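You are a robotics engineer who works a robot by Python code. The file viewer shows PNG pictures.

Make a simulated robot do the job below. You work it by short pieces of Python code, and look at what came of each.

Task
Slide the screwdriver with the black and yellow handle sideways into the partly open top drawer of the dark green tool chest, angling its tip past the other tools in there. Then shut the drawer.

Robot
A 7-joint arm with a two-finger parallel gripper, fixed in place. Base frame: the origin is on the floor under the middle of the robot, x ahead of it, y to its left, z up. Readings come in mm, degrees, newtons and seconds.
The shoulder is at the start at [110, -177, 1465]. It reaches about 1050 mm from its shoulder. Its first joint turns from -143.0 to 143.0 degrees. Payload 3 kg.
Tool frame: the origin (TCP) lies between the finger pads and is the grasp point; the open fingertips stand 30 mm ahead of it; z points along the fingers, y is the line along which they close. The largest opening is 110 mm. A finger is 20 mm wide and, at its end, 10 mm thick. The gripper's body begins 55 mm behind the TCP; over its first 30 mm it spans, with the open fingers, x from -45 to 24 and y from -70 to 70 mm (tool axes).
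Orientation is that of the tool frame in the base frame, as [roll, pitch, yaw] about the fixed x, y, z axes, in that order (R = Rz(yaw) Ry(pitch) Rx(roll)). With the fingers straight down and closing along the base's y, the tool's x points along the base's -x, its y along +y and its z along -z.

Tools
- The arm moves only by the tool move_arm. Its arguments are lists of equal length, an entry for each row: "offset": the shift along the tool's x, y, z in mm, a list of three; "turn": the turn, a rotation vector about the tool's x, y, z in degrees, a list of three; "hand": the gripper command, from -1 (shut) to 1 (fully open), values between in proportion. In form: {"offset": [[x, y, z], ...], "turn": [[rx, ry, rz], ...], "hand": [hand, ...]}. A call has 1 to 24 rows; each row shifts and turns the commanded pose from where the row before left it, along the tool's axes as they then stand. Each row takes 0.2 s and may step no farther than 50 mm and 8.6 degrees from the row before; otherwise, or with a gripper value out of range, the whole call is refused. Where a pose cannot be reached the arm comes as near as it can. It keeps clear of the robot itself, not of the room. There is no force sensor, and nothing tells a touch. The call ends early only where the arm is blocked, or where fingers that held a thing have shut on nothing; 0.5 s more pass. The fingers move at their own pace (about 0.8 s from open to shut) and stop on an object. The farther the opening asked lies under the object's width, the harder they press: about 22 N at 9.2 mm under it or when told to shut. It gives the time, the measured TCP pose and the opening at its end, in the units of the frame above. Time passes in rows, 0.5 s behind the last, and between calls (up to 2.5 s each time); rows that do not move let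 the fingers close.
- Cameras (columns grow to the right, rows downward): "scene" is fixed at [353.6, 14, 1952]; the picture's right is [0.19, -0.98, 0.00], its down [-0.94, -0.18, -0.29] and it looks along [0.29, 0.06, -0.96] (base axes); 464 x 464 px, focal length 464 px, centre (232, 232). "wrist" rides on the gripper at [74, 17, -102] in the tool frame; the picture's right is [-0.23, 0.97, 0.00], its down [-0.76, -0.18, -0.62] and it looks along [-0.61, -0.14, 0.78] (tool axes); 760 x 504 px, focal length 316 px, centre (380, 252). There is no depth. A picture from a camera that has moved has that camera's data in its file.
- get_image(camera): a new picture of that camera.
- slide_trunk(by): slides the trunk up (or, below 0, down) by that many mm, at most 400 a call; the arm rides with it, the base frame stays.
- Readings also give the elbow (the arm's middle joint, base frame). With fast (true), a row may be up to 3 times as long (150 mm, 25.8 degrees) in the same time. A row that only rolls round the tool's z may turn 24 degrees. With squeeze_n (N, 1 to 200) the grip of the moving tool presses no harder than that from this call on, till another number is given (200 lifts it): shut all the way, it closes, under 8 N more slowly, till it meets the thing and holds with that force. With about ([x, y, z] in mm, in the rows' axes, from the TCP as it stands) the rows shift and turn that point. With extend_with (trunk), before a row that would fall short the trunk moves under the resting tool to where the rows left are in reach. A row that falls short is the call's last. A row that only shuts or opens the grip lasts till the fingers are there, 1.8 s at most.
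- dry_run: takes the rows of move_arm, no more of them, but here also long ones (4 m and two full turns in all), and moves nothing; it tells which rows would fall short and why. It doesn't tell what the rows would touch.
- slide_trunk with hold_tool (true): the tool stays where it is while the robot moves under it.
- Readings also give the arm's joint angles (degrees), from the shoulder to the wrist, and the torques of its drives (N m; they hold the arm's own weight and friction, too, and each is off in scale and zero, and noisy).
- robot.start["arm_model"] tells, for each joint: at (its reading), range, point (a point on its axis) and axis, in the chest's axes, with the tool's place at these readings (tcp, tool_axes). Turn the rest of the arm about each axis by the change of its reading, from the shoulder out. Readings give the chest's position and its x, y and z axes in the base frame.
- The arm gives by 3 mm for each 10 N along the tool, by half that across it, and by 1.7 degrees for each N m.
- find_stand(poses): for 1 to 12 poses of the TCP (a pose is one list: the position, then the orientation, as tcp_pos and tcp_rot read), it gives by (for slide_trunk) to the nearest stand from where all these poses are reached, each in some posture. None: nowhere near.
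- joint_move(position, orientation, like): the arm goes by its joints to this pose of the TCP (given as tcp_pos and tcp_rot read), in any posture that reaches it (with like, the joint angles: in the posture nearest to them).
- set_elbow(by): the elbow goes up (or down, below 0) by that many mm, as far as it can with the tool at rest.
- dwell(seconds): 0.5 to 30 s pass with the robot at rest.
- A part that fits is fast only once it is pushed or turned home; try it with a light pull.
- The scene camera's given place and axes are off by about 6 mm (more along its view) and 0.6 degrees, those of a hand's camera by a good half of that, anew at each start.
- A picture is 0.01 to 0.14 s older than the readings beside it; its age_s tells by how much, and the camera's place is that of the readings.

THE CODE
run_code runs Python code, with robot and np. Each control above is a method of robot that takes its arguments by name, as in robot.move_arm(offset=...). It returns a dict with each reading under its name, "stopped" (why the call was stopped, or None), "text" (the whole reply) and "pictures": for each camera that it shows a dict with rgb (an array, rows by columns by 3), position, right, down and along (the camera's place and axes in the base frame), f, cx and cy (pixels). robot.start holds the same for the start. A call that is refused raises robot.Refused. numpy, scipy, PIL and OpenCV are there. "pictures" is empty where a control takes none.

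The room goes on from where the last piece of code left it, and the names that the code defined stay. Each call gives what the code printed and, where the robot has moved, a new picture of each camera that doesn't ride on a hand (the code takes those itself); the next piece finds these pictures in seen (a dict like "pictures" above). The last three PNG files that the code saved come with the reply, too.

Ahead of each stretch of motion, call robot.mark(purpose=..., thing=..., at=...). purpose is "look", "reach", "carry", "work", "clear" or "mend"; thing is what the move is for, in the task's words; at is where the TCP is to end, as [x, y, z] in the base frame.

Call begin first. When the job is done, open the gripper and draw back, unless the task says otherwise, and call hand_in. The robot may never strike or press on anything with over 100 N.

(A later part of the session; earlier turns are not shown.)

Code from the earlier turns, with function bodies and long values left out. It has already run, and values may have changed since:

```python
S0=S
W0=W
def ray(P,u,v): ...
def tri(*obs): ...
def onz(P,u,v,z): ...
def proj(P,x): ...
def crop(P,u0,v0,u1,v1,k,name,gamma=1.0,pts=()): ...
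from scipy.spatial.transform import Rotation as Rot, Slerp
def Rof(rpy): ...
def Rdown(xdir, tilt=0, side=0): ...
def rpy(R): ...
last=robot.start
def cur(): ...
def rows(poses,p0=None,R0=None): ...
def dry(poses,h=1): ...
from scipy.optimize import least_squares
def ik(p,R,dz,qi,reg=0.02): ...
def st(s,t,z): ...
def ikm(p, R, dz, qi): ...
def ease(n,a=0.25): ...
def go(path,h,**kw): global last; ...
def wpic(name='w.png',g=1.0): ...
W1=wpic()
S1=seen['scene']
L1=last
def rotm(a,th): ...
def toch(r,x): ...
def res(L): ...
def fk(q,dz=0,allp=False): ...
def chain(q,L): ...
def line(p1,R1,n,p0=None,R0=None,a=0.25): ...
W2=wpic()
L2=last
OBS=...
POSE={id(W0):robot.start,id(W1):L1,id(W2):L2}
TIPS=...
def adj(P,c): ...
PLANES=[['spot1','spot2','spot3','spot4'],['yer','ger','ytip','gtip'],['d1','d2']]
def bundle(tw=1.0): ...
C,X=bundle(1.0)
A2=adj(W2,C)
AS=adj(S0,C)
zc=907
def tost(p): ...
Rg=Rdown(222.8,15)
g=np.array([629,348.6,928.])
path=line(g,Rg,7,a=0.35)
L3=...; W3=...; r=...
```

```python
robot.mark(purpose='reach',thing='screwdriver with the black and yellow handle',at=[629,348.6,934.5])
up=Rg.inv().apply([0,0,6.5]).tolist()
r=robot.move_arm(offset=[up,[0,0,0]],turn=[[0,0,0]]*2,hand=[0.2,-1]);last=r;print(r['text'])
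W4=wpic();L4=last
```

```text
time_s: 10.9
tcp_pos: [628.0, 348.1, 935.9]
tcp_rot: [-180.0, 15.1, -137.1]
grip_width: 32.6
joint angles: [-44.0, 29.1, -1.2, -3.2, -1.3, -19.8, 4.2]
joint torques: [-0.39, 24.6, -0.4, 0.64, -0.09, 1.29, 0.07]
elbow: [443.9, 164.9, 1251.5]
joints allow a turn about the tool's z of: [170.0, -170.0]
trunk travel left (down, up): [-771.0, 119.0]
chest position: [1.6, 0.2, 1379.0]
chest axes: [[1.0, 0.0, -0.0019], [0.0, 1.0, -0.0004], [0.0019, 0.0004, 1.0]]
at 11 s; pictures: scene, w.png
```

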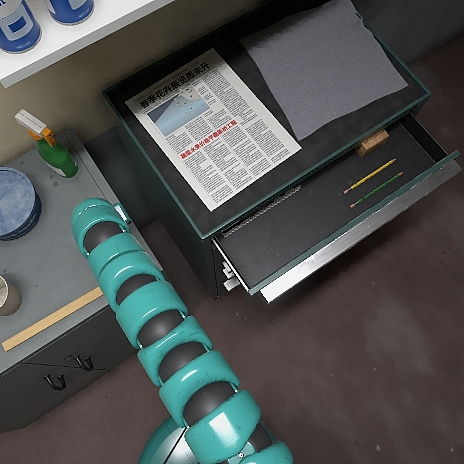

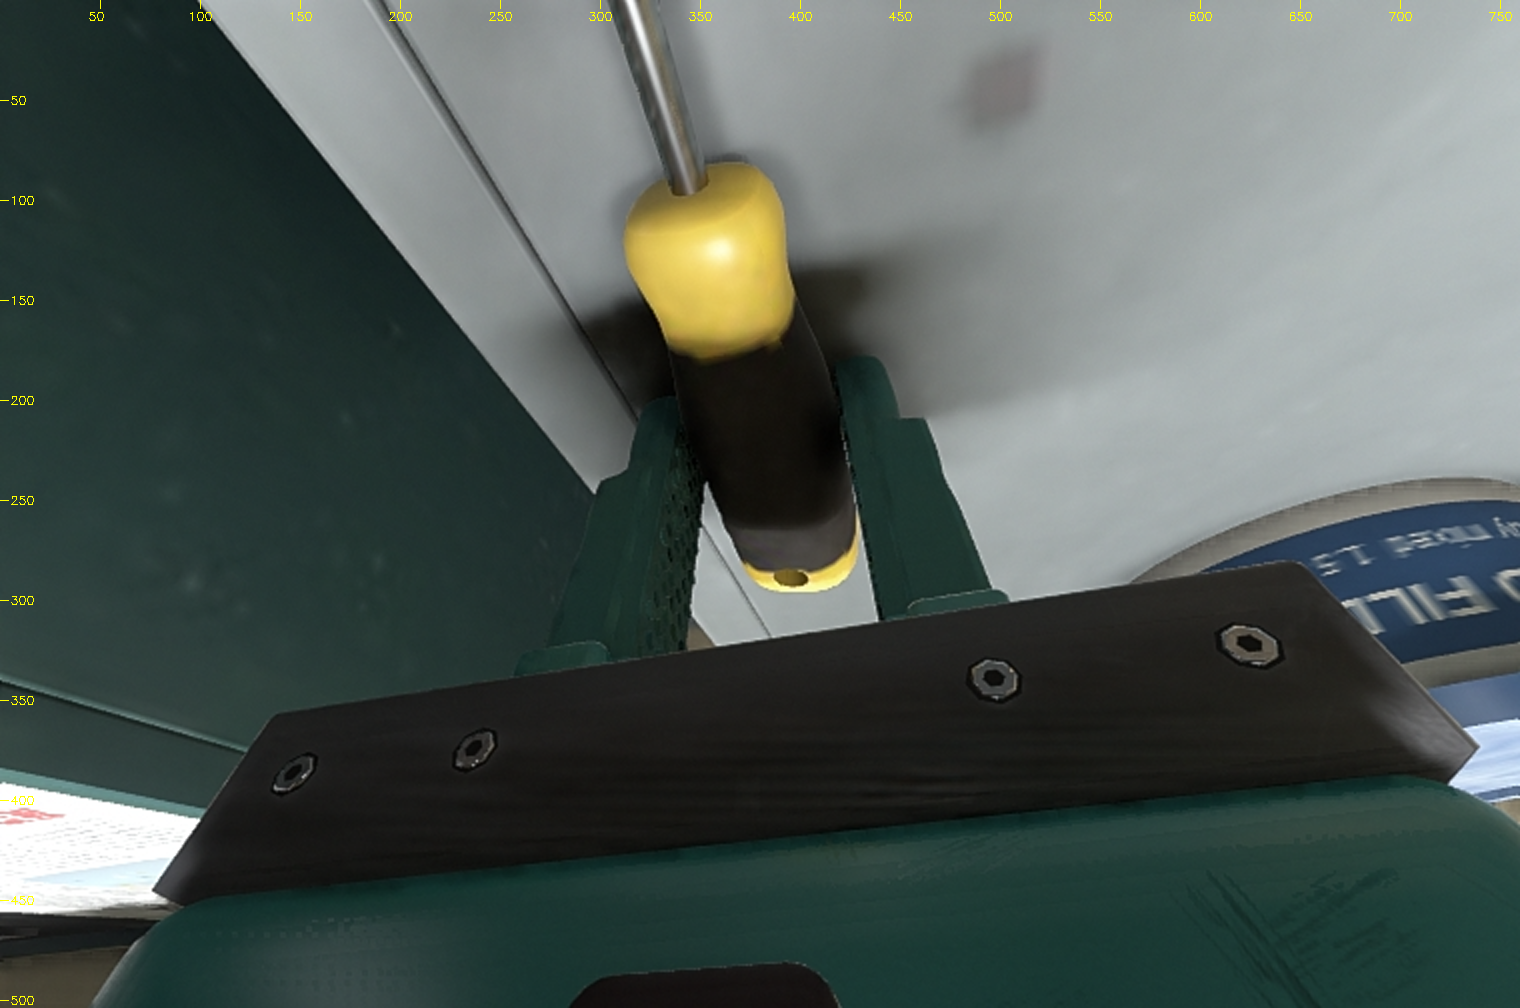

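```python
POSE[id(W3)]=L3;POSE[id(W4)]=L4
OBS['spot4']+= [(W3,503.5,53),(W4,501.5,44)]
OBS['hole']+=[(W3,400,296)]
OBS['root']=[(W2,353.5,67),(W3,345,98)]
print(tri(*OBS['spot4'][1:]),tri(*OBS['hole'][1:]),tri(*OBS['root']))
def plane(P,a,b):
    o,d1=ray(P,*a);_,d2=ray(P,*b);n=np.cross(d1,d2);n/=np.linalg.norm(n);return n,n@o
def hit(P,uv,pl):
    o,d=ray(P,*uv);return o+d*(pl[1]-pl[0]@o)/(pl[0]@d)
print('edge',hit(W3,(88,0),plane(W1,(258,0),(370,200))),hit(W3,(273,222),plane(W1,(258,0),(370,200))))
for tw in (0,1):
    C,X=bundle(tw)
    A2=adj(W2,C);AS=adj(S0,C);A0=adj(W0,C);A1=adj(W1,C);A3=adj(W3,C)
    print('edge',hit(A3,(88,0),plane(A1,(258,0),(370,200))),hit(A3,(273,222),plane(A1,(258,0),(370,200))))
crop(S1,340,80,464,240,8,'b.png',0.7)
```

```text
(array([558.5, 354.4, 902.9]), [0.3, 0.4, 0.6]) (array([657.2, 376.2, 934.3]), [0.5, 0.6, 0.2]) (array([589.2, 314.4, 915. ]), [0.0, 0.0])
edge [604.64709759 245.34928168 900.39626371] [672.05217848 312.73376603 898.56473364]
[ 7.12  0.08 -4.13  0.47  0.31 -0.43 -1.23 -2.35 -5.4  -0.01 -0.05 -0.  ] cost 14.0 max 3.4
   hole [651.7 371.2 936.5]
   spot1 [716.1 511.8 904.6]
   spot2 [733.3 528.4 904.7]
   spot3 [756.4 611.1 904.7]
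   spot4 [554.2 350.1 904.6]
   cloth [1171.8  142.7  966.3]
   paper [1133.   204.6  969.4]
   yer [ 853.2 -195.1  870. ]
   ger [ 818.6 -215.9  870. ]
   ytip [ 970.5 -312.   870. ]
   gtip [ 936.  -332.7  870. ]
   d1 [ 846.5 -181.9  863.5]
   d2 [ 884.3 -203.2  863.5]
   root [585.2 310.4 915.8]
edge [599.57130503 241.90094411 903.16482385] [666.17269744 308.36757719 901.3216703 ]
[ 7.97  0.21 -3.35  0.68  0.21 -0.13 -1.76 -2.22  2.82  0.1  -0.12  0.14] cost 23.9 max 3.6
   hole [659.8 375.7 929.9]
   spot1 [725.6 518.5 896.4]
   spot2 [743.  535.2 896.4]
   spot3 [766.4 618.9 896.4]
   spot4 [560.5 354.7 896.4]
   cloth [1183.8  143.2  958.5]
   paper [1144.5  206.5  962.6]
   yer [ 861.2 -196.1  857.6]
   ger [ 826.  -217.2  857.6]
   ytip [ 979.6 -315.1  857.6]
   gtip [ 944.6 -336.   857.6]
   d1 [ 854.4 -182.7  851.1]
   d2 [ 892.7 -204.5  851.1]
   root [589.7 312.9 913.3]
edge [605.56632486 244.48465508 897.27281227] [672.72430099 311.31773967 895.39338747]
at 11 s; pictures: b.png
```

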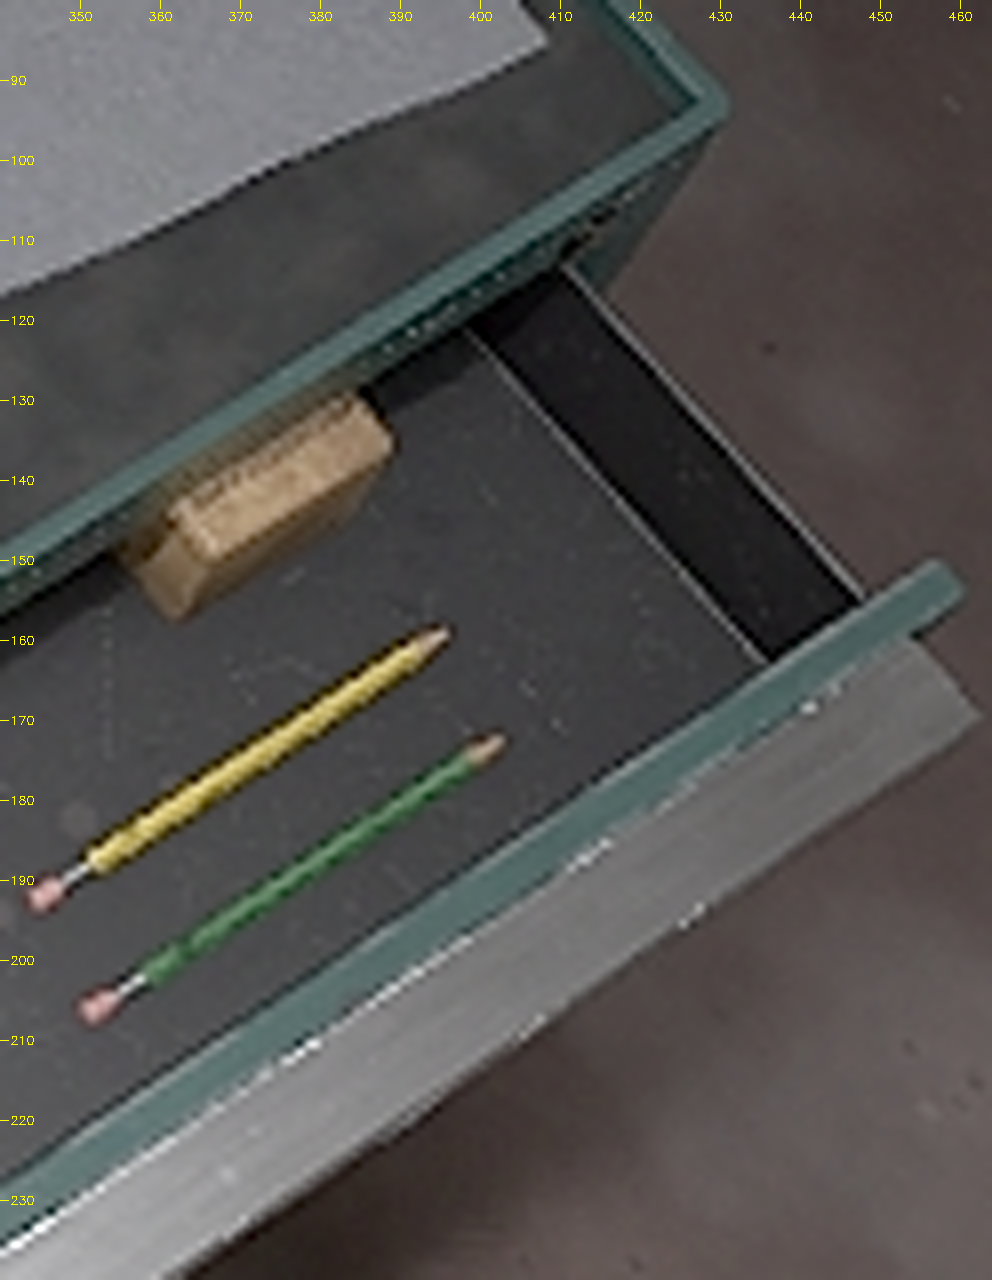

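```python
OBS['fr_in']=[(S1,457.5,150),(W0,316,329)];OBS['fr_out']=[(S1,461,154),(W0,307,326)];OBS['h_out']=[(S1,462.7,169.3),(W0,292,305.5)]
def bundle(tw=1.0,pr=True):
    keys=list(OBS);X0=np.array([tri(*OBS[k])[0] for k in keys])
    def res(v):
        c=v[:12];X=v[12:].reshape(-1,3);r=[c/np.array([5,5,8,.5,.5,.5,3,3,4,.3,.3,.3]),[(X[keys.index('spot4')][2]-900)/1.0]]
        for k,x in zip(keys,X):
            for P,u,w in OBS[k]: r.append((proj(adj(P,c),x)-[u,w])/np.hypot(0.5,0.3*P['f']/np.linalg.norm(X0[keys.index(k)]-P['position'])))
        for P,x,u,w in TIPS:
            L=POSE[id(P)];r.append((proj(adj(P,c),np.array(L['tcp_pos'])+Rof(L['tcp_rot']).apply(x))-[u,w])/2*tw)
        for pl in PLANES:
            z=np.array([X[keys.index(k)][2] for k in pl]);r.append((z-z.mean())/0.5)
        return np.concatenate(r)
    f=least_squares(res,np.r_[np.zeros(12),X0.ravel()],loss='soft_l1')
    print(f.x[:12].round(2),'cost',f.cost.round(1),'max',np.abs(f.fun).max().round(1))
    X=dict(zip(keys,f.x[12:].reshape(-1,3)))
    if pr:
        for k in keys: print('  ',k,X[k].round(1),tost(X[k]))
    return f.x[:12],X
C,X=bundle(0.5)
AS=adj(S0,C);A0=adj(W0,C);A1=adj(W1,C);A2=adj(W2,C)
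zf=X['d1'][2];zp=X['fr_in'][2]
print('rim',tost(hit(A2,(0,136),plane(A1,(14,0),(272,221)))),tost(hit(A2,(220,296),plane(A1,(14,0),(272,221)))))
for n,uv,z in [('panel L in',(248.3,290.5),zp),('panel L out',(251.5,295.5),zp),('handle L out',(268.3,303.3),zp),('handle L in',(260,290),zp),('floor L back',(216,238),zf),('floor L front',(251,287),zf),('metal L',(225,237),zf),('metal R',(300.5,189),zf),('chest FL',(203,239.5),978),('chest FR',(431,93),978),('mallet top',(366.5,150),zf+50),('mallet bot',(362,157.5),zf),('floor R',(436,162),zf)]:
    print(n,tost(onz(AS,*uv,z)))
tipw=onz(AS,142.5,289,912);buttw=onz(AS,98.3,211,917);pg,Rgm=cur()
TIP=Rgm.inv().apply(tipw-pg);BUTT=Rgm.inv().apply(buttw-pg);print(tipw,buttw,TIP,BUTT)
```

```text
[ 9.38  0.2  -3.78  0.61  0.19 -0.24 -1.89 -1.74 -0.54  0.08 -0.11  0.1 ] cost 19.9 max 2.6
   hole [656.8 373.5 933. ] [728.6 200.3 933. ]
   spot1 [722.2 515.5 900. ] [875.2 146.2 900. ]
   spot2 [739.5 532.1 900. ] [899.2 146.7 900. ]
   spot3 [762.8 615.4 900. ] [974.5 104.2 900. ]
   spot4 [558.4 352.6 900. ] [644.2 145.5 900. ]
   cloth [1179.4  142.5  961.8] [934.7 733.2 961.8]
   paper [1140.4  205.2  965.5] [951.4 661.3 965.5]
   yer [ 858.4 -196.2  862.4] [468.3 745.7 862.4]
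   ger [ 823.4 -217.1  862.4] [428.7 735.8 862.4]
   ytip [ 976.3 -314.4  862.4] [468.  912.7 862.4]
   gtip [ 941.5 -335.3  862.4] [428.7 902.9 862.4]
   d1 [ 851.7 -182.8  856. ] [472.9 731.5 856. ]
   d2 [ 889.8 -204.4  856. ] [484.6 773.7 856. ]
   root [588.1 311.5 915.2] [636.1 195.6 915.2]
   fr_in [ 989.4 -438.2  933.9] [ 389.7 1009.4  933.9]
   fr_out [ 980.  -448.4  933.7] [ 375.9 1010.   933.7]
   h_out [ 947.3 -461.6  919.1] [343.5 996.2 919.1]
rim [593.3 344.8 981.1] [760.4 362.5 969.7]
panel L in [387.8 386.4 933.9]
panel L out [374.7 386.  933.9]
handle L out [339.8 407.  933.9]
handle L in [374.3 408.7 933.9]
floor L back [550.8 405.  856. ]
floor L front [401.5 407.3 856. ]
metal L [540.6 424.9 856. ]
metal R [540.1 657.  856. ]
chest FL [530.8 361.8 978. ]
chest FR [ 535.2 1028.8  978. ]
mallet top [520.2 839.9 906. ]
mallet bot [522.3 844.6 856. ]
floor R [404.3 997.7 856. ]
[508.5 237.2 912. ] [669.3 386.1 917. ] [ 1.63627853e+02  1.07136365e-01 -1.93954680e+01] [-49.26015472  -0.27714173  32.86731429]
at 11 s; pictures: none, as the robot has not moved
```

```python
A4=adj(W4,C)
def intool(P,L,u,v,x):
    o,d=ray(P,u,v);R=Rof(L['tcp_rot']);o=R.inv().apply(o-L['tcp_pos']);d=R.inv().apply(d);return (o+d*(x-o[0])/d[0]).round(1)
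for uv in [(77,445),(137,357),(648,281),(739,373),(95,452),(45,503),(715,388),(759,415)]: print(uv,intool(A4,L4,*uv,24),intool(A4,L4,*uv,20))
for uv in [(441,182),(449,209),(463,209),(490,294),(504,297),(258,330),(272,322),(299,241),(315,233),(322,203)]: print(uv,intool(A4,L4,*uv,10))
# housing in the start scene picture
for z in (1218,1240,1260): print(z,onz(AS,399,202,z)-[711,-272,0],onz(AS,401,177,z)-[711,-272,0])
print(onz(AS,391,209,1188)-[711,-272,0])
from scipy.interpolate import CubicSpline
def spline(keys,n=None,vmax=38,wmax=6.5,a=0.2):
    # keys: rows of x,y,z,heading,tilt,side
    K=np.array(keys,float);d=np.sqrt((np.linalg.norm(np.diff(K[:,:3],axis=0),axis=1)/vmax)**2+(np.linalg.norm(np.diff(K[:,3:],axis=0),axis=1)/wmax)**2*0.5)
    from scipy.interpolate import PchipInterpolator
    u=np.r_[0,np.cumsum(d)];f=PchipInterpolator(u,K)
    uu=np.linspace(0,u[-1],400);F=f(uu)
    dd=np.maximum(np.linalg.norm(np.diff(F[:,:3],axis=0),axis=1)/vmax,np.linalg.norm(np.diff(F[:,3:],axis=0),axis=1)/wmax);cs=np.r_[0,np.cumsum(dd)]
    if n is None: n=int(np.ceil(cs[-1]/(1-a)))
    F=f(np.interp(ease(n,a)*cs[-1],cs,uu));return [(x[:3],Rdown(*x[3:])) for x in F]
p0,R0=cur()
keys=[[*p0,222.9,15,0],[624,338,1000,225,15,0],[618,270,1060,250,15,0],[620,130,1070,292,18,0],[*st(452,470,1040),315,22,0]]
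path=spline(keys,vmax=44,wmax=7.5);o,t=rows(path);print(len(path),np.linalg.norm(o,axis=1).max(),np.linalg.norm(t,axis=1).max())
for p,R in path: print(tost(p),'tip',tost(p+R.apply(TIP)),'butt',tost(p+R.apply(BUTT)),'body',tost(p+R.apply([24,-70,-55])))
dry(path+[(st(452,510,950),Rdown(315,25)),(st(452,530,892),Rdown(315,15))],-1);
```

```text
(77, 445) [ 24.  -56.7 -76.2] [ 20.  -62.3 -74.3]
(137, 357) [ 24.  -56.7 -57.3] [ 20.  -62.3 -53.9]
(648, 281) [ 24.   53.3 -58. ] [ 20.   56.3 -54.7]
(739, 373) [ 24.   53.6 -76.5] [ 20.   56.7 -74.6]
(95, 452) [ 24.  -51.2 -77.9] [ 20.  -56.4 -76.1]
(45, 503) [ 24.  -55.  -85.2] [ 20.  -60.5 -84. ]
(715, 388) [ 24.   49.4 -78.1] [ 20.   52.2 -76.3]
(759, 415) [ 24.   51.5 -81.9] [ 20.   54.4 -80.5]
(441, 182) [10.  25.8 24. ]
(449, 209) [10.  25.4  1.7]
(463, 209) [10.  30.2 -0.2]
(490, 294) [ 10.   28.6 -42.6]
(504, 297) [ 10.   31.6 -44.4]
(258, 330) [ 10.  -37.5 -42.3]
(272, 322) [ 10.  -33.8 -40.1]
(299, 241) [ 10.  -33.9   0.3]
(315, 233) [ 10.  -27.8   3.8]
(322, 203) [ 10.  -28.6  28.2]
1218 [ -17.6   49.5 1218. ] [  29.7   50.  1218. ]
1240 [ -27.7   56.2 1240. ] [  18.2   56.8 1240. ]
1260 [ -36.9   62.4 1260. ] [   7.7   62.9 1260. ]
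[ -19.9   53.  1188. ]
18 41.66900263985208 7.30789723518332
[689.8 197.9 941.8] tip [526.8 191.9 918.2] butt [745.8 200.2 922.8] body [649.8 266.5 988.8]
[687.9 198.3 959.6] tip [524.9 193.  936. ] butt [744.  200.3 940.6] body [ 648.3  267.  1006.5]
[683.1 200.5 988.9] tip [520.  198.4 965.3] butt [739.2 201.5 969.9] body [ 644.8  270.1 1035.8]
[ 669.1  210.2 1023.9] tip [ 506.5  222.8 1000.2] butt [ 725.   206.1 1004.9] body [ 637.3  282.9 1070.8]
[ 654.2  222.2 1042.8] tip [ 494.6  255.4 1019.1] butt [ 709.2  211.  1023.8] body [ 631.9  298.4 1089.7]
[ 639.9  234.7 1054.7] tip [ 485.7  288.  1031.1] butt [ 693.   216.6 1035.7] body [ 627.4  313.1 1101.6]
[ 625.   249.  1060.6] tip [ 478.9  321.4 1037. ] butt [ 675.3  224.3 1041.7] body [ 622.6  328.4 1107.6]
[ 609.9  264.2 1063.6] tip [ 474.2  354.6 1039.4] butt [ 656.7  233.3 1044.8] body [ 617.5  343.3 1110.4]
[ 594.7  279.7 1065.9] tip [ 471.7  386.5 1040.6] butt [ 637.3  243.  1047.5] body [ 612.   357.4 1112.4]
[ 578.8  296.  1067.7] tip [ 470.6  417.2 1040.9] butt [ 616.6  254.  1049.9] body [ 605.6  371.1 1113.9]
[ 561.9  313.5 1069.1] tip [ 470.   447.3 1040.3] butt [ 594.1  266.9 1051.8] body [ 597.6  385.2 1114.8]
[ 542.8  333.4 1069.9] tip [ 468.8  477.3 1039. ] butt [ 569.   282.9 1053.4] body [ 587.1  400.4 1115.1]
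[ 520.5  357.7 1069.4] tip [ 465.4  509.4 1036.3] butt [ 540.2  304.1 1053.8] body [ 572.6  419.2 1114.1]
[ 497.5  389.8 1063.8] tip [ 462.1  546.7 1027.7] butt [ 510.4  333.9 1049.2] body [ 556.8  445.1 1107.7]
[ 476.9  424.8 1054.3] tip [ 458.7  583.8 1015.1] butt [ 483.7  367.5 1040.8] body [ 541.7  474.2 1097.4]
[ 463.   449.9 1046.5] tip [ 455.4  609.2 1005. ] butt [ 466.   392.1 1033.8] body [ 530.9  495.5 1089. ]
[ 454.8  465.  1041.6] tip [452.8 624.1 998.8] butt [ 455.7  407.  1029.5] body [ 524.3  508.5 1083.8]
[ 452.  470. 1040.] tip [451.9 629.  996.7] butt [ 452.3  412.  1028. ] body [ 522.   512.9 1082. ]
would fall short: row 13, 14, 15 (row 13: joint 3, 6 at its end (1 is at the shoulder); short by 22.0 mm and 5.0 degrees; another posture of the arm reaches the last pose; with extend_with the robot looks for a place from which the rows are in reach)
at 11 s; pictures: scene
```

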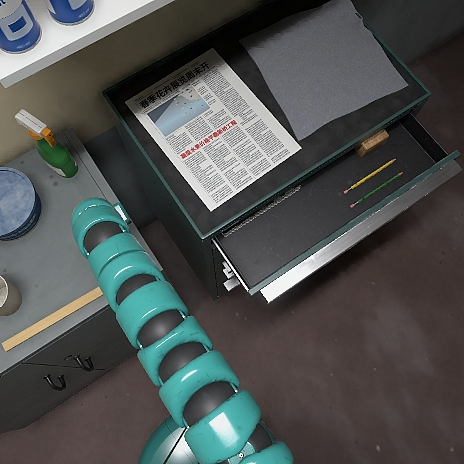

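```python
for xm,zm in ((650,1062),(670,1062)):
    keys=[[*p0,222.9,15,0],[628,340,1000,225,15,0],[634,275,1055,250,15,0],[xm,135,zm,292,18,0],[*st(456,480,1030),315,22,0]]
    path=spline(keys,vmax=44,wmax=7.5);print(xm,len(path))
    dry(path+[(st(456,500,980),Rdown(315,24)),(st(456,515,930),Rdown(315,24)),(st(456,530,892),Rdown(315,15)),(st(456,540,1000),Rdown(315,10))],-1)
    q=np.array(last['joint angles'])
    for p,R in path[::3]+path[-1:]:
        q,e=ikm(p,R,0,q);print(q.round(0),round(e,1))
```

```text
650 18
every row is in reach
[-35.  28.  -7.  -2.  -3. -21.   7.] 0.0
[-12.  29. -21.   2.  -3. -26.   5.] 0.0
[  5.  28. -29.   4.   0. -29. -21.] 0.0
[ 18.  27. -32.   5.   5. -31. -48.] 0.0
[ 29.  28. -33.   4.  14. -33. -77.] 0.0
[  38.   30.  -31.    1.   20.  -33. -105.] 0.0
[  38.   30.  -31.   -0.   22.  -33. -111.] 0.0
670 18
every row is in reach
[-35.  28.  -7.  -2.  -3. -21.   7.] 0.0
[-12.  29. -21.   2.  -4. -26.   5.] 0.0
[  5.  28. -28.   4.   1. -29. -21.] 0.0
[ 14.  28. -29.   4.   8. -31. -50.] 0.0
[ 24.  29. -29.   3.  16. -32. -79.] 0.0
[  36.   30.  -30.    1.   21.  -33. -106.] 0.0
[  38.   31.  -31.   -0.   22.  -33. -111.] 0.0
at 11 s; pictures: scene
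```

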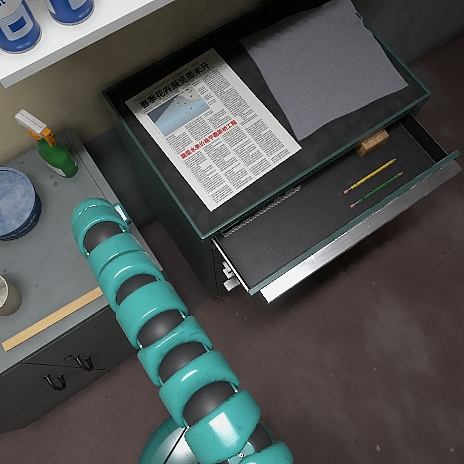

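```python
keys=[[*p0,222.9,15,0],[628,340,1000,225,15,0],[634,275,1055,250,15,0],[656,135,1062,292,18,0],[*st(456,480,1030),315,22,0]]
path=spline(keys,vmax=44,wmax=7.5)
robot.mark(purpose='carry',thing='screwdriver with the black and yellow handle',at=st(456,540,893).round(0).tolist())
r=dry(path,-1)
if 'every row' in r['text']:
    r=go(path,-1)
    W5=wpic();L5=last;POSE[id(W5)]=L5
```

```text
every row is in reach
time_s: 15.9
tcp_pos: [661.6, -16.0, 1029.6]
tcp_rot: [-180.0, 21.9, -45.1]
grip_width: 32.6
joint angles: [39.6, 29.3, -31.5, 1.2, 18.6, -33.8, -108.8]
joint torques: [0.49, 13.82, -1.12, 6.29, 0.83, -0.19, 0.12]
elbow: [532.7, -182.4, 1289.5]
joints allow a turn about the tool's z of: [290.0, -60.0]
trunk travel left (down, up): [-771.0, 119.0]
chest position: [3.8, -2.5, 1381.2]
chest axes: [[1.0, 0.0, -0.0023], [0.0, 1.0, 0.0013], [0.0023, -0.0013, 1.0]]
stopped None
at 16 s; pictures: scene, w.png
```

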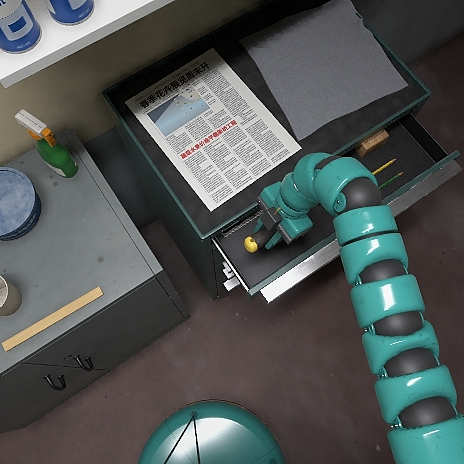

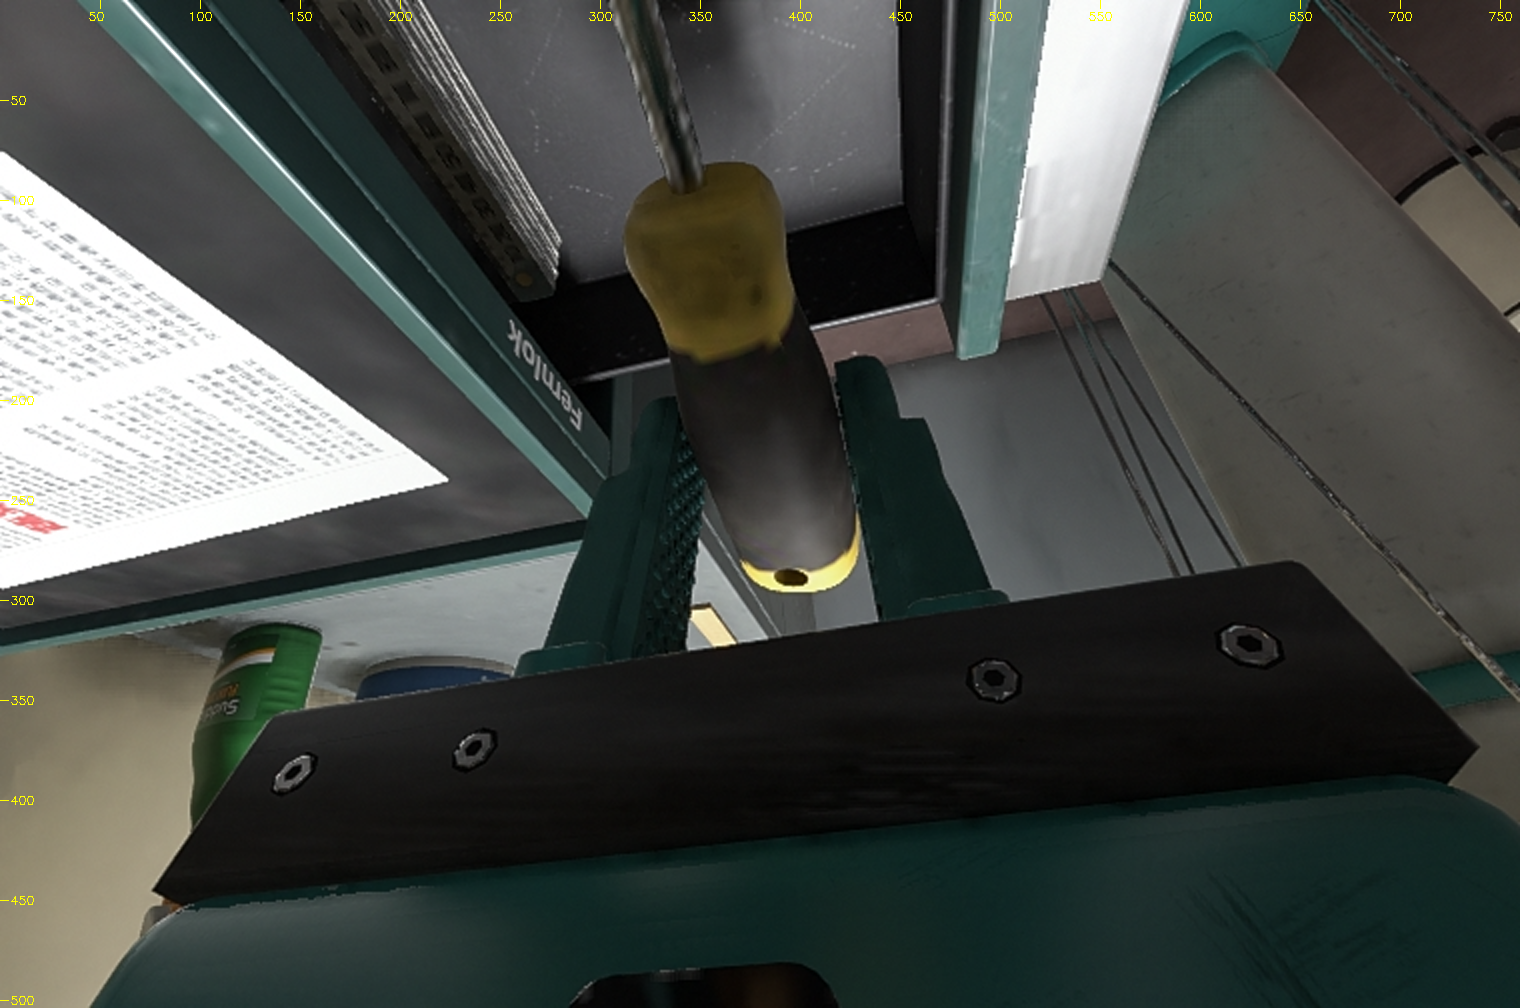

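```python
OBS['fl_in']=[(S0,248.3,290.8),(W5,479,180)];OBS['fl_out']=[(S0,251.5,295.5),(W5,499,176)];OBS['hl_out']=[(S0,268.3,303.3),(W5,551,140.5)];OBS['hl_in']=[(S0,260,290),(W5,503,150)]
OBS['paper2']=[(S0,210.7,212),(W5,224.5,240)];OBS['red']=[(W1,136,170.5),(W2,134,288.5),(S0,182,156.3)]
del OBS['red']
C,X=bundle(0.5)
AS=adj(S0,C);A0=adj(W0,C);A5=adj(W5,C)
def ont(P,u,v,t): return tost(hit(P,(u,v),(np.array([.70711,-.70711,0]),t)))
def ons(P,u,v,s): return tost(hit(P,(u,v),(np.array([.70711,.70711,0]),s)))
pl=plane(AS,(216,238),(251,287))
print('floor edge',tost(hit(A5,(451.5,101.5),pl)),tost(hit(A5,(280,144),pl)))
for t in (398,402,406): print(t,ont(A5,451.5,101.5,t),ont(A5,468,148,t),ont(A5,285,191,t))
pl=plane(A0,(604,215),(760,85));print('rim',tost(hit(A5,(55,0),pl)),tost(hit(A5,(295,248),pl)))
pl=plane(A0,(316,329),(570,0));print('panel',tost(hit(A5,(494,0),pl)),tost(hit(A5,(479,178),pl)))
print('rule',tost(onz(A5,215,0,856)),tost(onz(A5,281,122,856)))
crop(W5,200,0,560,200,4,'a.png',0.6)
crop(W0,500,0,760,180,5,'b.png',1)
```

```text
[ 9.68 -1.5  -4.77  0.6   0.15 -0.24 -1.46 -1.81  0.82 -0.02 -0.1   0.12] cost 24.0 max 2.6
   hole [658.7 375.3 931.7] [731.1 200.3 931.7]
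   spot1 [723.7 517.1 899.6] [877.3 146.1 899.6]
   spot2 [741.  533.8 899.6] [901.4 146.5 899.6]
   spot3 [764.3 617.2 899.7] [976.9 104.  899.7]
   spot4 [559.2 353.6 899.7] [645.4 145.4 899.7]
   cloth [1181.6  143.3  961.4] [936.9 734.2 961.4]
   paper [1142.5  206.3  965.3] [953.7 662.  965.3]
   yer [ 860.4 -195.8  860.9] [469.9 746.9 860.9]
   ger [ 825.3 -216.9  860.9] [430.3 736.9 860.9]
   ytip [ 978.8 -314.4  860.9] [469.8 914.4 860.9]
   gtip [ 943.8 -335.3  860.9] [430.3 904.5 860.9]
   d1 [ 853.7 -182.5  854.5] [474.6 732.7 854.5]
   d2 [ 891.9 -204.1  854.5] [486.3 775.  854.5]
   root [589.8 313.  912.5] [638.3 195.7 912.5]
   fr_in [ 991.9 -438.6  932.4] [ 391.3 1011.5  932.4]
   fr_out [ 982.5 -448.9  932.1] [ 377.4 1012.1  932.1]
   h_out [ 949.9 -462.1  917.3] [344.9 998.4 917.3]
   fl_in [549.4   3.2 930.4] [390.7 386.2 930.4]
   fl_out [539.5  -7.7 931.2] [376.  386.9 931.2]
   hl_out [530.4 -47.2 927.3] [341.6 408.4 927.3]
   hl_in [555.6 -25.2 928.4] [375.  410.7 928.4]
   paper2 [707.5 119.7 960.5] [584.9 415.6 960.5]
floor edge [397.7 407.2 859.3] [554.2 405.2 856.2]
398 [395.5 398.  847.1] [394.3 398.  906.3] [549.3 398.  908.1]
402 [396.4 402.  852.4] [395.2 402.  910.3] [547.  402.  912.1]
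406 [397.4 406.  857.6] [396.2 406.  914.3] [544.7 406.  916. ]
rim [537.5 561.9 971.3] [536.9 398.3 968. ]
panel [390.4 507.5 930.2] [390.5 386.4 928.6]
rule [539.1 516.  856. ] [542.4 426.1 856. ]
at 16 s; pictures: a.png, b.png
```

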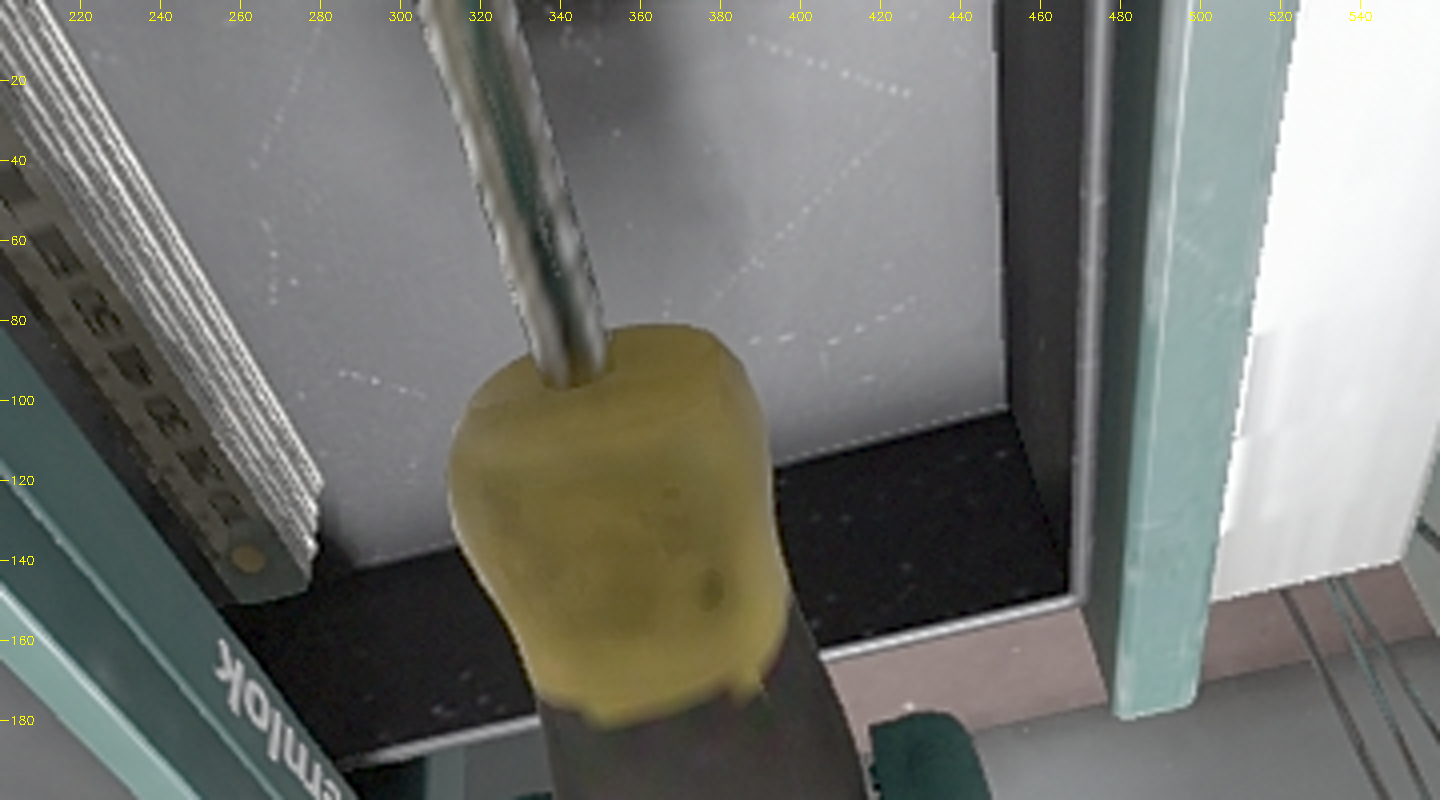

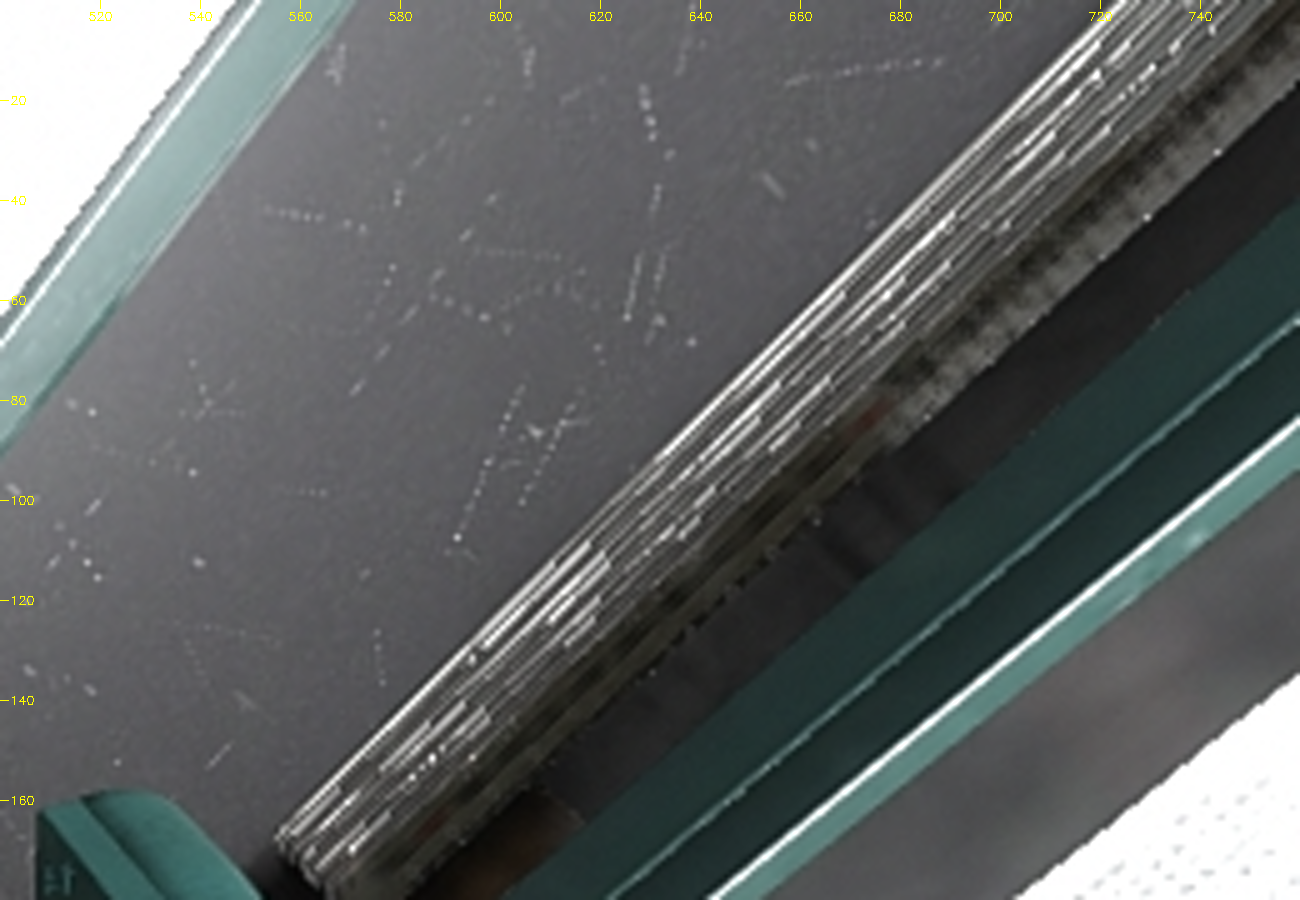

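```python
p0,R0=cur()
keys=[[*p0,314.9,21.9,0],[*st(460,490,975),315,26,0],[*st(461,510,925),315,24,0],[*st(461,531,901),315,18,0],[*st(461,540,893.5),315,15,0]]
path_in=spline(keys,vmax=19,wmax=3,a=0.3);print(len(path_in))
for p,R in path_in: print(tost(p),'tip',tost(p+R.apply(TIP)),'butt',tost(p+R.apply(BUTT)))
dry(path_in,-1)
for t in (620,660,700,740):
  for tilt in (0,10,20,30,45):
    q=np.array([50,28,-30,0,10,-28,-70.]);out=[]
    for s in (315,400,495):
        q,e=ikm(st(s,t,937),Rdown(225,tilt),0,q);out.append((round(float(e),1),q.round(0).tolist()))
    print(t,tilt,out)
crop(W5,250,150,370,270,10,'a.png',0.5)
for uv in [(222.5,262.5),(222.8,270),(228.5,279),(223,283.5),(228.3,291.5)]: print(ont(AS,*uv,409.5))
```

```text
13
[ 456.7  479.4 1027.2] tip [456.3 638.2 983.3] butt [ 457.1  421.4 1015.4]
[ 457.3  480.3 1020.2] tip [456.9 638.4 973.9] butt [ 457.6  422.1 1009.3]
[ 458.1  482.2 1008.5] tip [457.8 639.3 958.7] butt [458.4 423.8 998.8]
[459.  485.7 992.2] tip [458.9 641.7 939.2] butt [459.3 427.1 983.8]
[460.1 490.2 974.2] tip [459.9 645.8 919.9] butt [460.3 431.5 966.3]
[460.7 495.8 956.5] tip [460.6 651.6 903. ] butt [461.  437.1 948.2]
[460.9 502.6 939.2] tip [460.8 659.2 887.8] butt [461.2 444.1 930.2]
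[461.  511.4 922.9] tip [460.9 668.9 874.6] butt [461.3 453.  912.7]
[461.1 521.7 910.2] tip [460.9 681.4 869.6] butt [461.3 463.9 897.2]
[461.  529.8 902.2] tip [460.9 691.2 869. ] butt [461.3 472.7 886.5]
[461.  535.6 896.9] tip [460.9 698.  869. ] butt [461.3 479.  879.4]
[461.  538.9 894.3] tip [460.9 701.8 869.6] butt [461.3 482.7 875.7]
[461.  540.  893.5] tip [460.9 703.1 869.9] butt [461.3 483.9 874.5]
every row is in reach
620 0 [(12.7, [50.0, 37.0, -36.0, -11.0, 25.0, -19.0, -39.0]), (0.0, [39.0, 32.0, -29.0, -6.0, 6.0, -23.0, -29.0]), (3.0, [-7.0, 27.0, -0.0, 1.0, 0.0, -28.0, -38.0])]
620 10 [(29.8, [53.0, 37.0, -36.0, -12.0, 36.0, -16.0, -50.0]), (0.0, [49.0, 34.0, -35.0, -8.0, 20.0, -18.0, -35.0]), (0.0, [22.0, 29.0, -18.0, -3.0, 4.0, -22.0, -32.0])]
620 20 [(41.8, [56.0, 37.0, -36.0, -13.0, 54.0, -14.0, -69.0]), (5.3, [49.0, 37.0, -36.0, -12.0, 47.0, -13.0, -56.0]), (0.0, [33.0, 31.0, -25.0, -7.0, 16.0, -16.0, -37.0])]
620 30 [(46.9, [58.0, 37.0, -36.0, -15.0, 80.0, -13.0, -97.0]), (14.8, [51.0, 37.0, -36.0, -14.0, 73.0, -11.0, -82.0]), (0.0, [38.0, 33.0, -28.0, -10.0, 38.0, -11.0, -54.0])]
620 45 [(43.4, [63.0, 36.0, -36.0, -17.0, 107.0, -15.0, -128.0]), (14.9, [52.0, 37.0, -36.0, -17.0, 116.0, -13.0, -126.0]), (0.0, [44.0, 33.0, -31.0, -12.0, 88.0, -9.0, -103.0])]
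660 0 [(0.0, [59.0, 32.0, -36.0, -5.0, 5.0, -24.0, -34.0]), (0.0, [35.0, 29.0, -23.0, -2.0, -2.0, -26.0, -33.0]), (22.2, [-5.0, 28.0, -0.0, 1.0, 0.0, -27.0, -40.0])]
660 10 [(6.7, [56.0, 37.0, -36.0, -11.0, 35.0, -16.0, -51.0]), (0.0, [44.0, 32.0, -28.0, -6.0, 11.0, -20.0, -37.0]), (0.1, [1.0, 28.0, -2.0, -0.0, 6.0, -25.0, -43.0])]
660 20 [(17.9, [59.0, 37.0, -36.0, -12.0, 51.0, -14.0, -68.0]), (0.0, [51.0, 34.0, -32.0, -9.0, 29.0, -15.0, -48.0]), (0.0, [26.0, 29.0, -17.0, -4.0, 12.0, -19.0, -42.0])]
660 30 [(23.0, [61.0, 37.0, -36.0, -14.0, 75.0, -13.0, -93.0]), (0.0, [54.0, 35.0, -34.0, -12.0, 57.0, -11.0, -72.0]), (0.0, [35.0, 30.0, -22.0, -7.0, 27.0, -14.0, -53.0])]
660 45 [(17.1, [63.0, 37.0, -36.0, -17.0, 109.0, -15.0, -129.0]), (0.0, [60.0, 35.0, -36.0, -14.0, 97.0, -11.0, -113.0]), (0.0, [41.0, 31.0, -25.0, -10.0, 67.0, -10.0, -90.0])]
700 0 [(0.0, [54.0, 28.0, -30.0, -2.0, -4.0, -26.0, -39.0]), (0.0, [21.0, 28.0, -12.0, -0.0, -2.0, -28.0, -42.0]), (42.6, [-2.0, 28.0, 0.0, 0.0, 0.0, -27.0, -43.0])]
700 10 [(0.0, [64.0, 29.0, -34.0, -3.0, 4.0, -23.0, -42.0]), (0.0, [39.0, 28.0, -22.0, -1.0, 2.0, -24.0, -41.0]), (21.0, [-0.0, 27.0, 0.0, 0.0, 7.0, -25.0, -47.0])]
700 20 [(0.1, [66.0, 34.0, -36.0, -8.0, 31.0, -16.0, -57.0]), (0.0, [48.0, 30.0, -27.0, -5.0, 15.0, -19.0, -47.0]), (2.1, [2.0, 27.0, 1.0, 0.0, 16.0, -23.0, -53.0])]
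700 30 [(0.1, [65.0, 36.0, -36.0, -12.0, 66.0, -13.0, -86.0]), (0.0, [52.0, 32.0, -28.0, -9.0, 38.0, -14.0, -65.0]), (0.0, [25.0, 28.0, -13.0, -3.0, 24.0, -17.0, -56.0])]
700 45 [(0.1, [70.0, 35.0, -36.0, -14.0, 92.0, -13.0, -116.0]), (0.0, [58.0, 32.0, -30.0, -10.0, 70.0, -12.0, -98.0]), (0.0, [36.0, 29.0, -18.0, -7.0, 51.0, -13.0, -81.0])]
740 0 [(0.0, [42.0, 28.0, -21.0, -0.0, -5.0, -28.0, -45.0]), (14.7, [5.0, 28.0, -0.0, 1.0, 0.0, -28.0, -50.0]), (63.9, [-0.0, 28.0, 0.0, 0.0, 0.0, -26.0, -45.0])]
740 10 [(0.0, [55.0, 27.0, -27.0, -0.0, -1.0, -25.0, -48.0]), (0.0, [20.0, 27.0, -8.0, 0.0, 6.0, -26.0, -51.0]), (43.5, [2.0, 27.0, 0.0, 0.0, 8.0, -24.0, -49.0])]
740 20 [(0.0, [65.0, 26.0, -30.0, -0.0, 4.0, -23.0, -52.0]), (0.0, [39.0, 26.0, -18.0, 1.0, 9.0, -23.0, -51.0]), (25.7, [4.0, 27.0, 1.0, -0.0, 17.0, -22.0, -55.0])]
740 30 [(0.0, [73.0, 25.0, -33.0, -1.0, 11.0, -21.0, -60.0]), (0.0, [49.0, 25.0, -23.0, 0.0, 14.0, -21.0, -56.0]), (11.3, [7.0, 27.0, 1.0, -0.0, 27.0, -20.0, -63.0])]
740 45 [(0.0, [81.0, 21.0, -33.0, -0.0, 20.0, -19.0, -74.0]), (0.0, [59.0, 22.0, -25.0, 1.0, 24.0, -19.0, -70.0]), (0.0, [18.0, 25.0, -4.0, 0.0, 43.0, -18.0, -75.0])]
[535.3 409.5 651.1]
[536.5 409.5 550.6]
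[504.7 409.5 541.1]
[541.6 409.5 317.7]
[507.4 409.5 314.9]
at 16 s; pictures: scene, a.png
```

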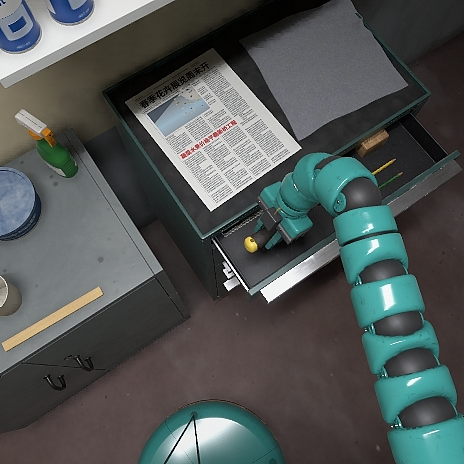

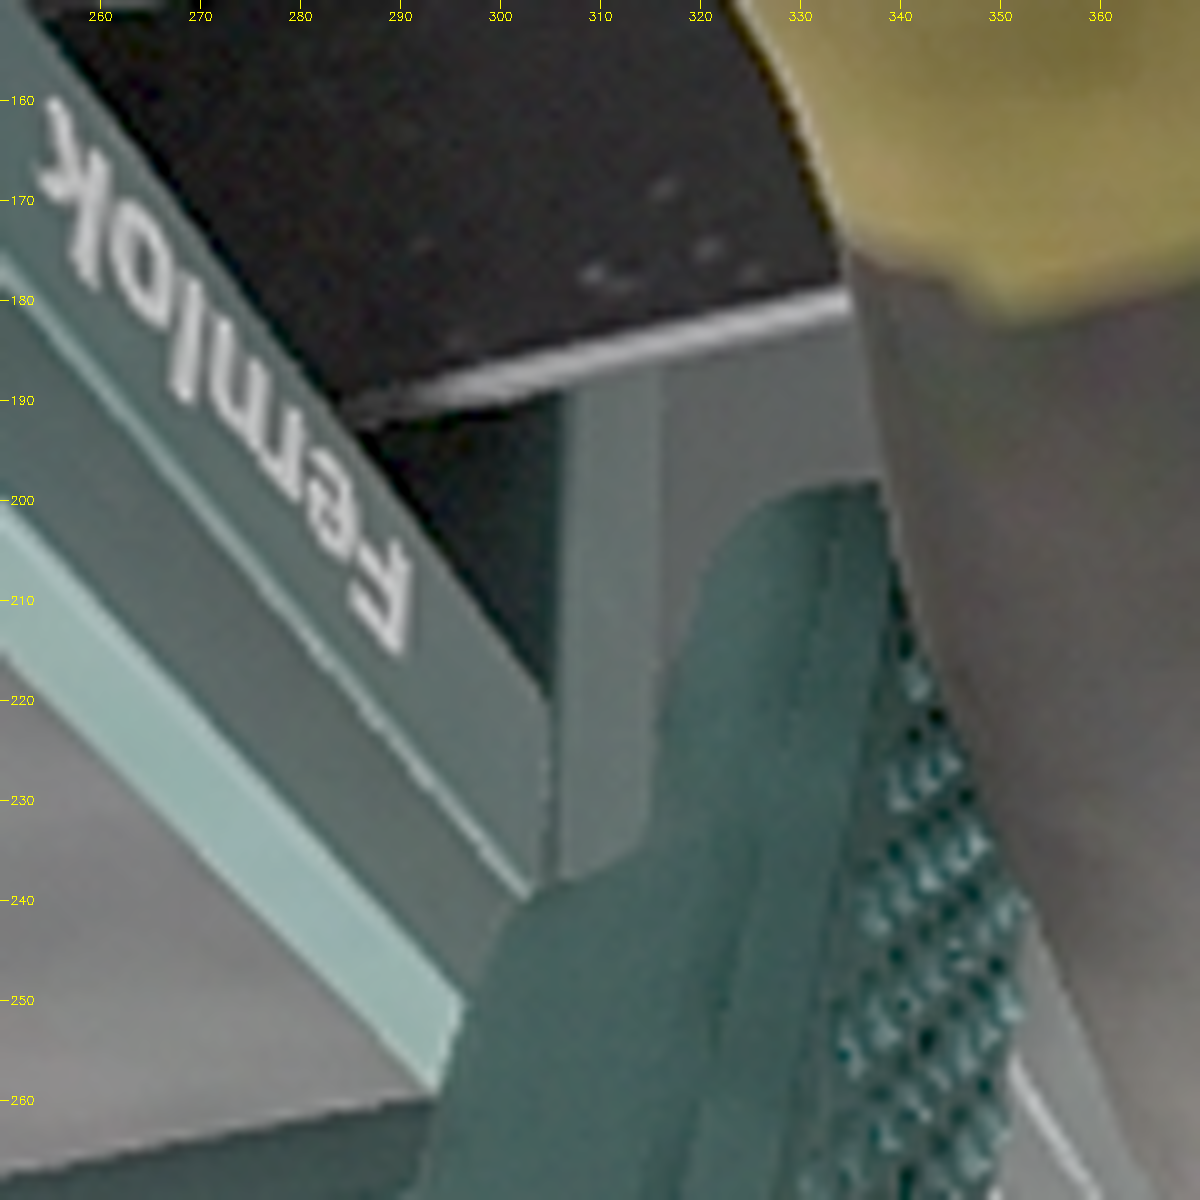

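```python
robot.mark(purpose='carry',thing='screwdriver with the black and yellow handle',at=st(461,540,893.5).round(0).tolist())
r=go(path_in,-1);print(tost(last['tcp_pos']))
W6=wpic(g=0.8);L6=last;POSE[id(W6)]=L6
```

```text
time_s: 18.9
tcp_pos: [706.8, -56.0, 894.1]
tcp_rot: [179.8, 15.1, -45.1]
grip_width: 32.6
joint angles: [18.3, 26.8, -16.3, -1.6, 7.7, -27.9, -122.0]
joint torques: [-0.21, 19.49, -2.21, 3.0, 0.43, 0.26, 0.03]
elbow: [559.3, -160.5, 1217.6]
joints allow a turn about the tool's z of: [310.0, -50.0]
trunk travel left (down, up): [-771.0, 119.0]
chest position: [1.9, -1.8, 1381.3]
chest axes: [[1.0, 0.0001, -0.0024], [0.0, 1.0, 0.0013], [0.0024, -0.0013, 1.0]]
stopped None
[460.2 539.4 894.1]
at 19 s; pictures: scene, w.png
```

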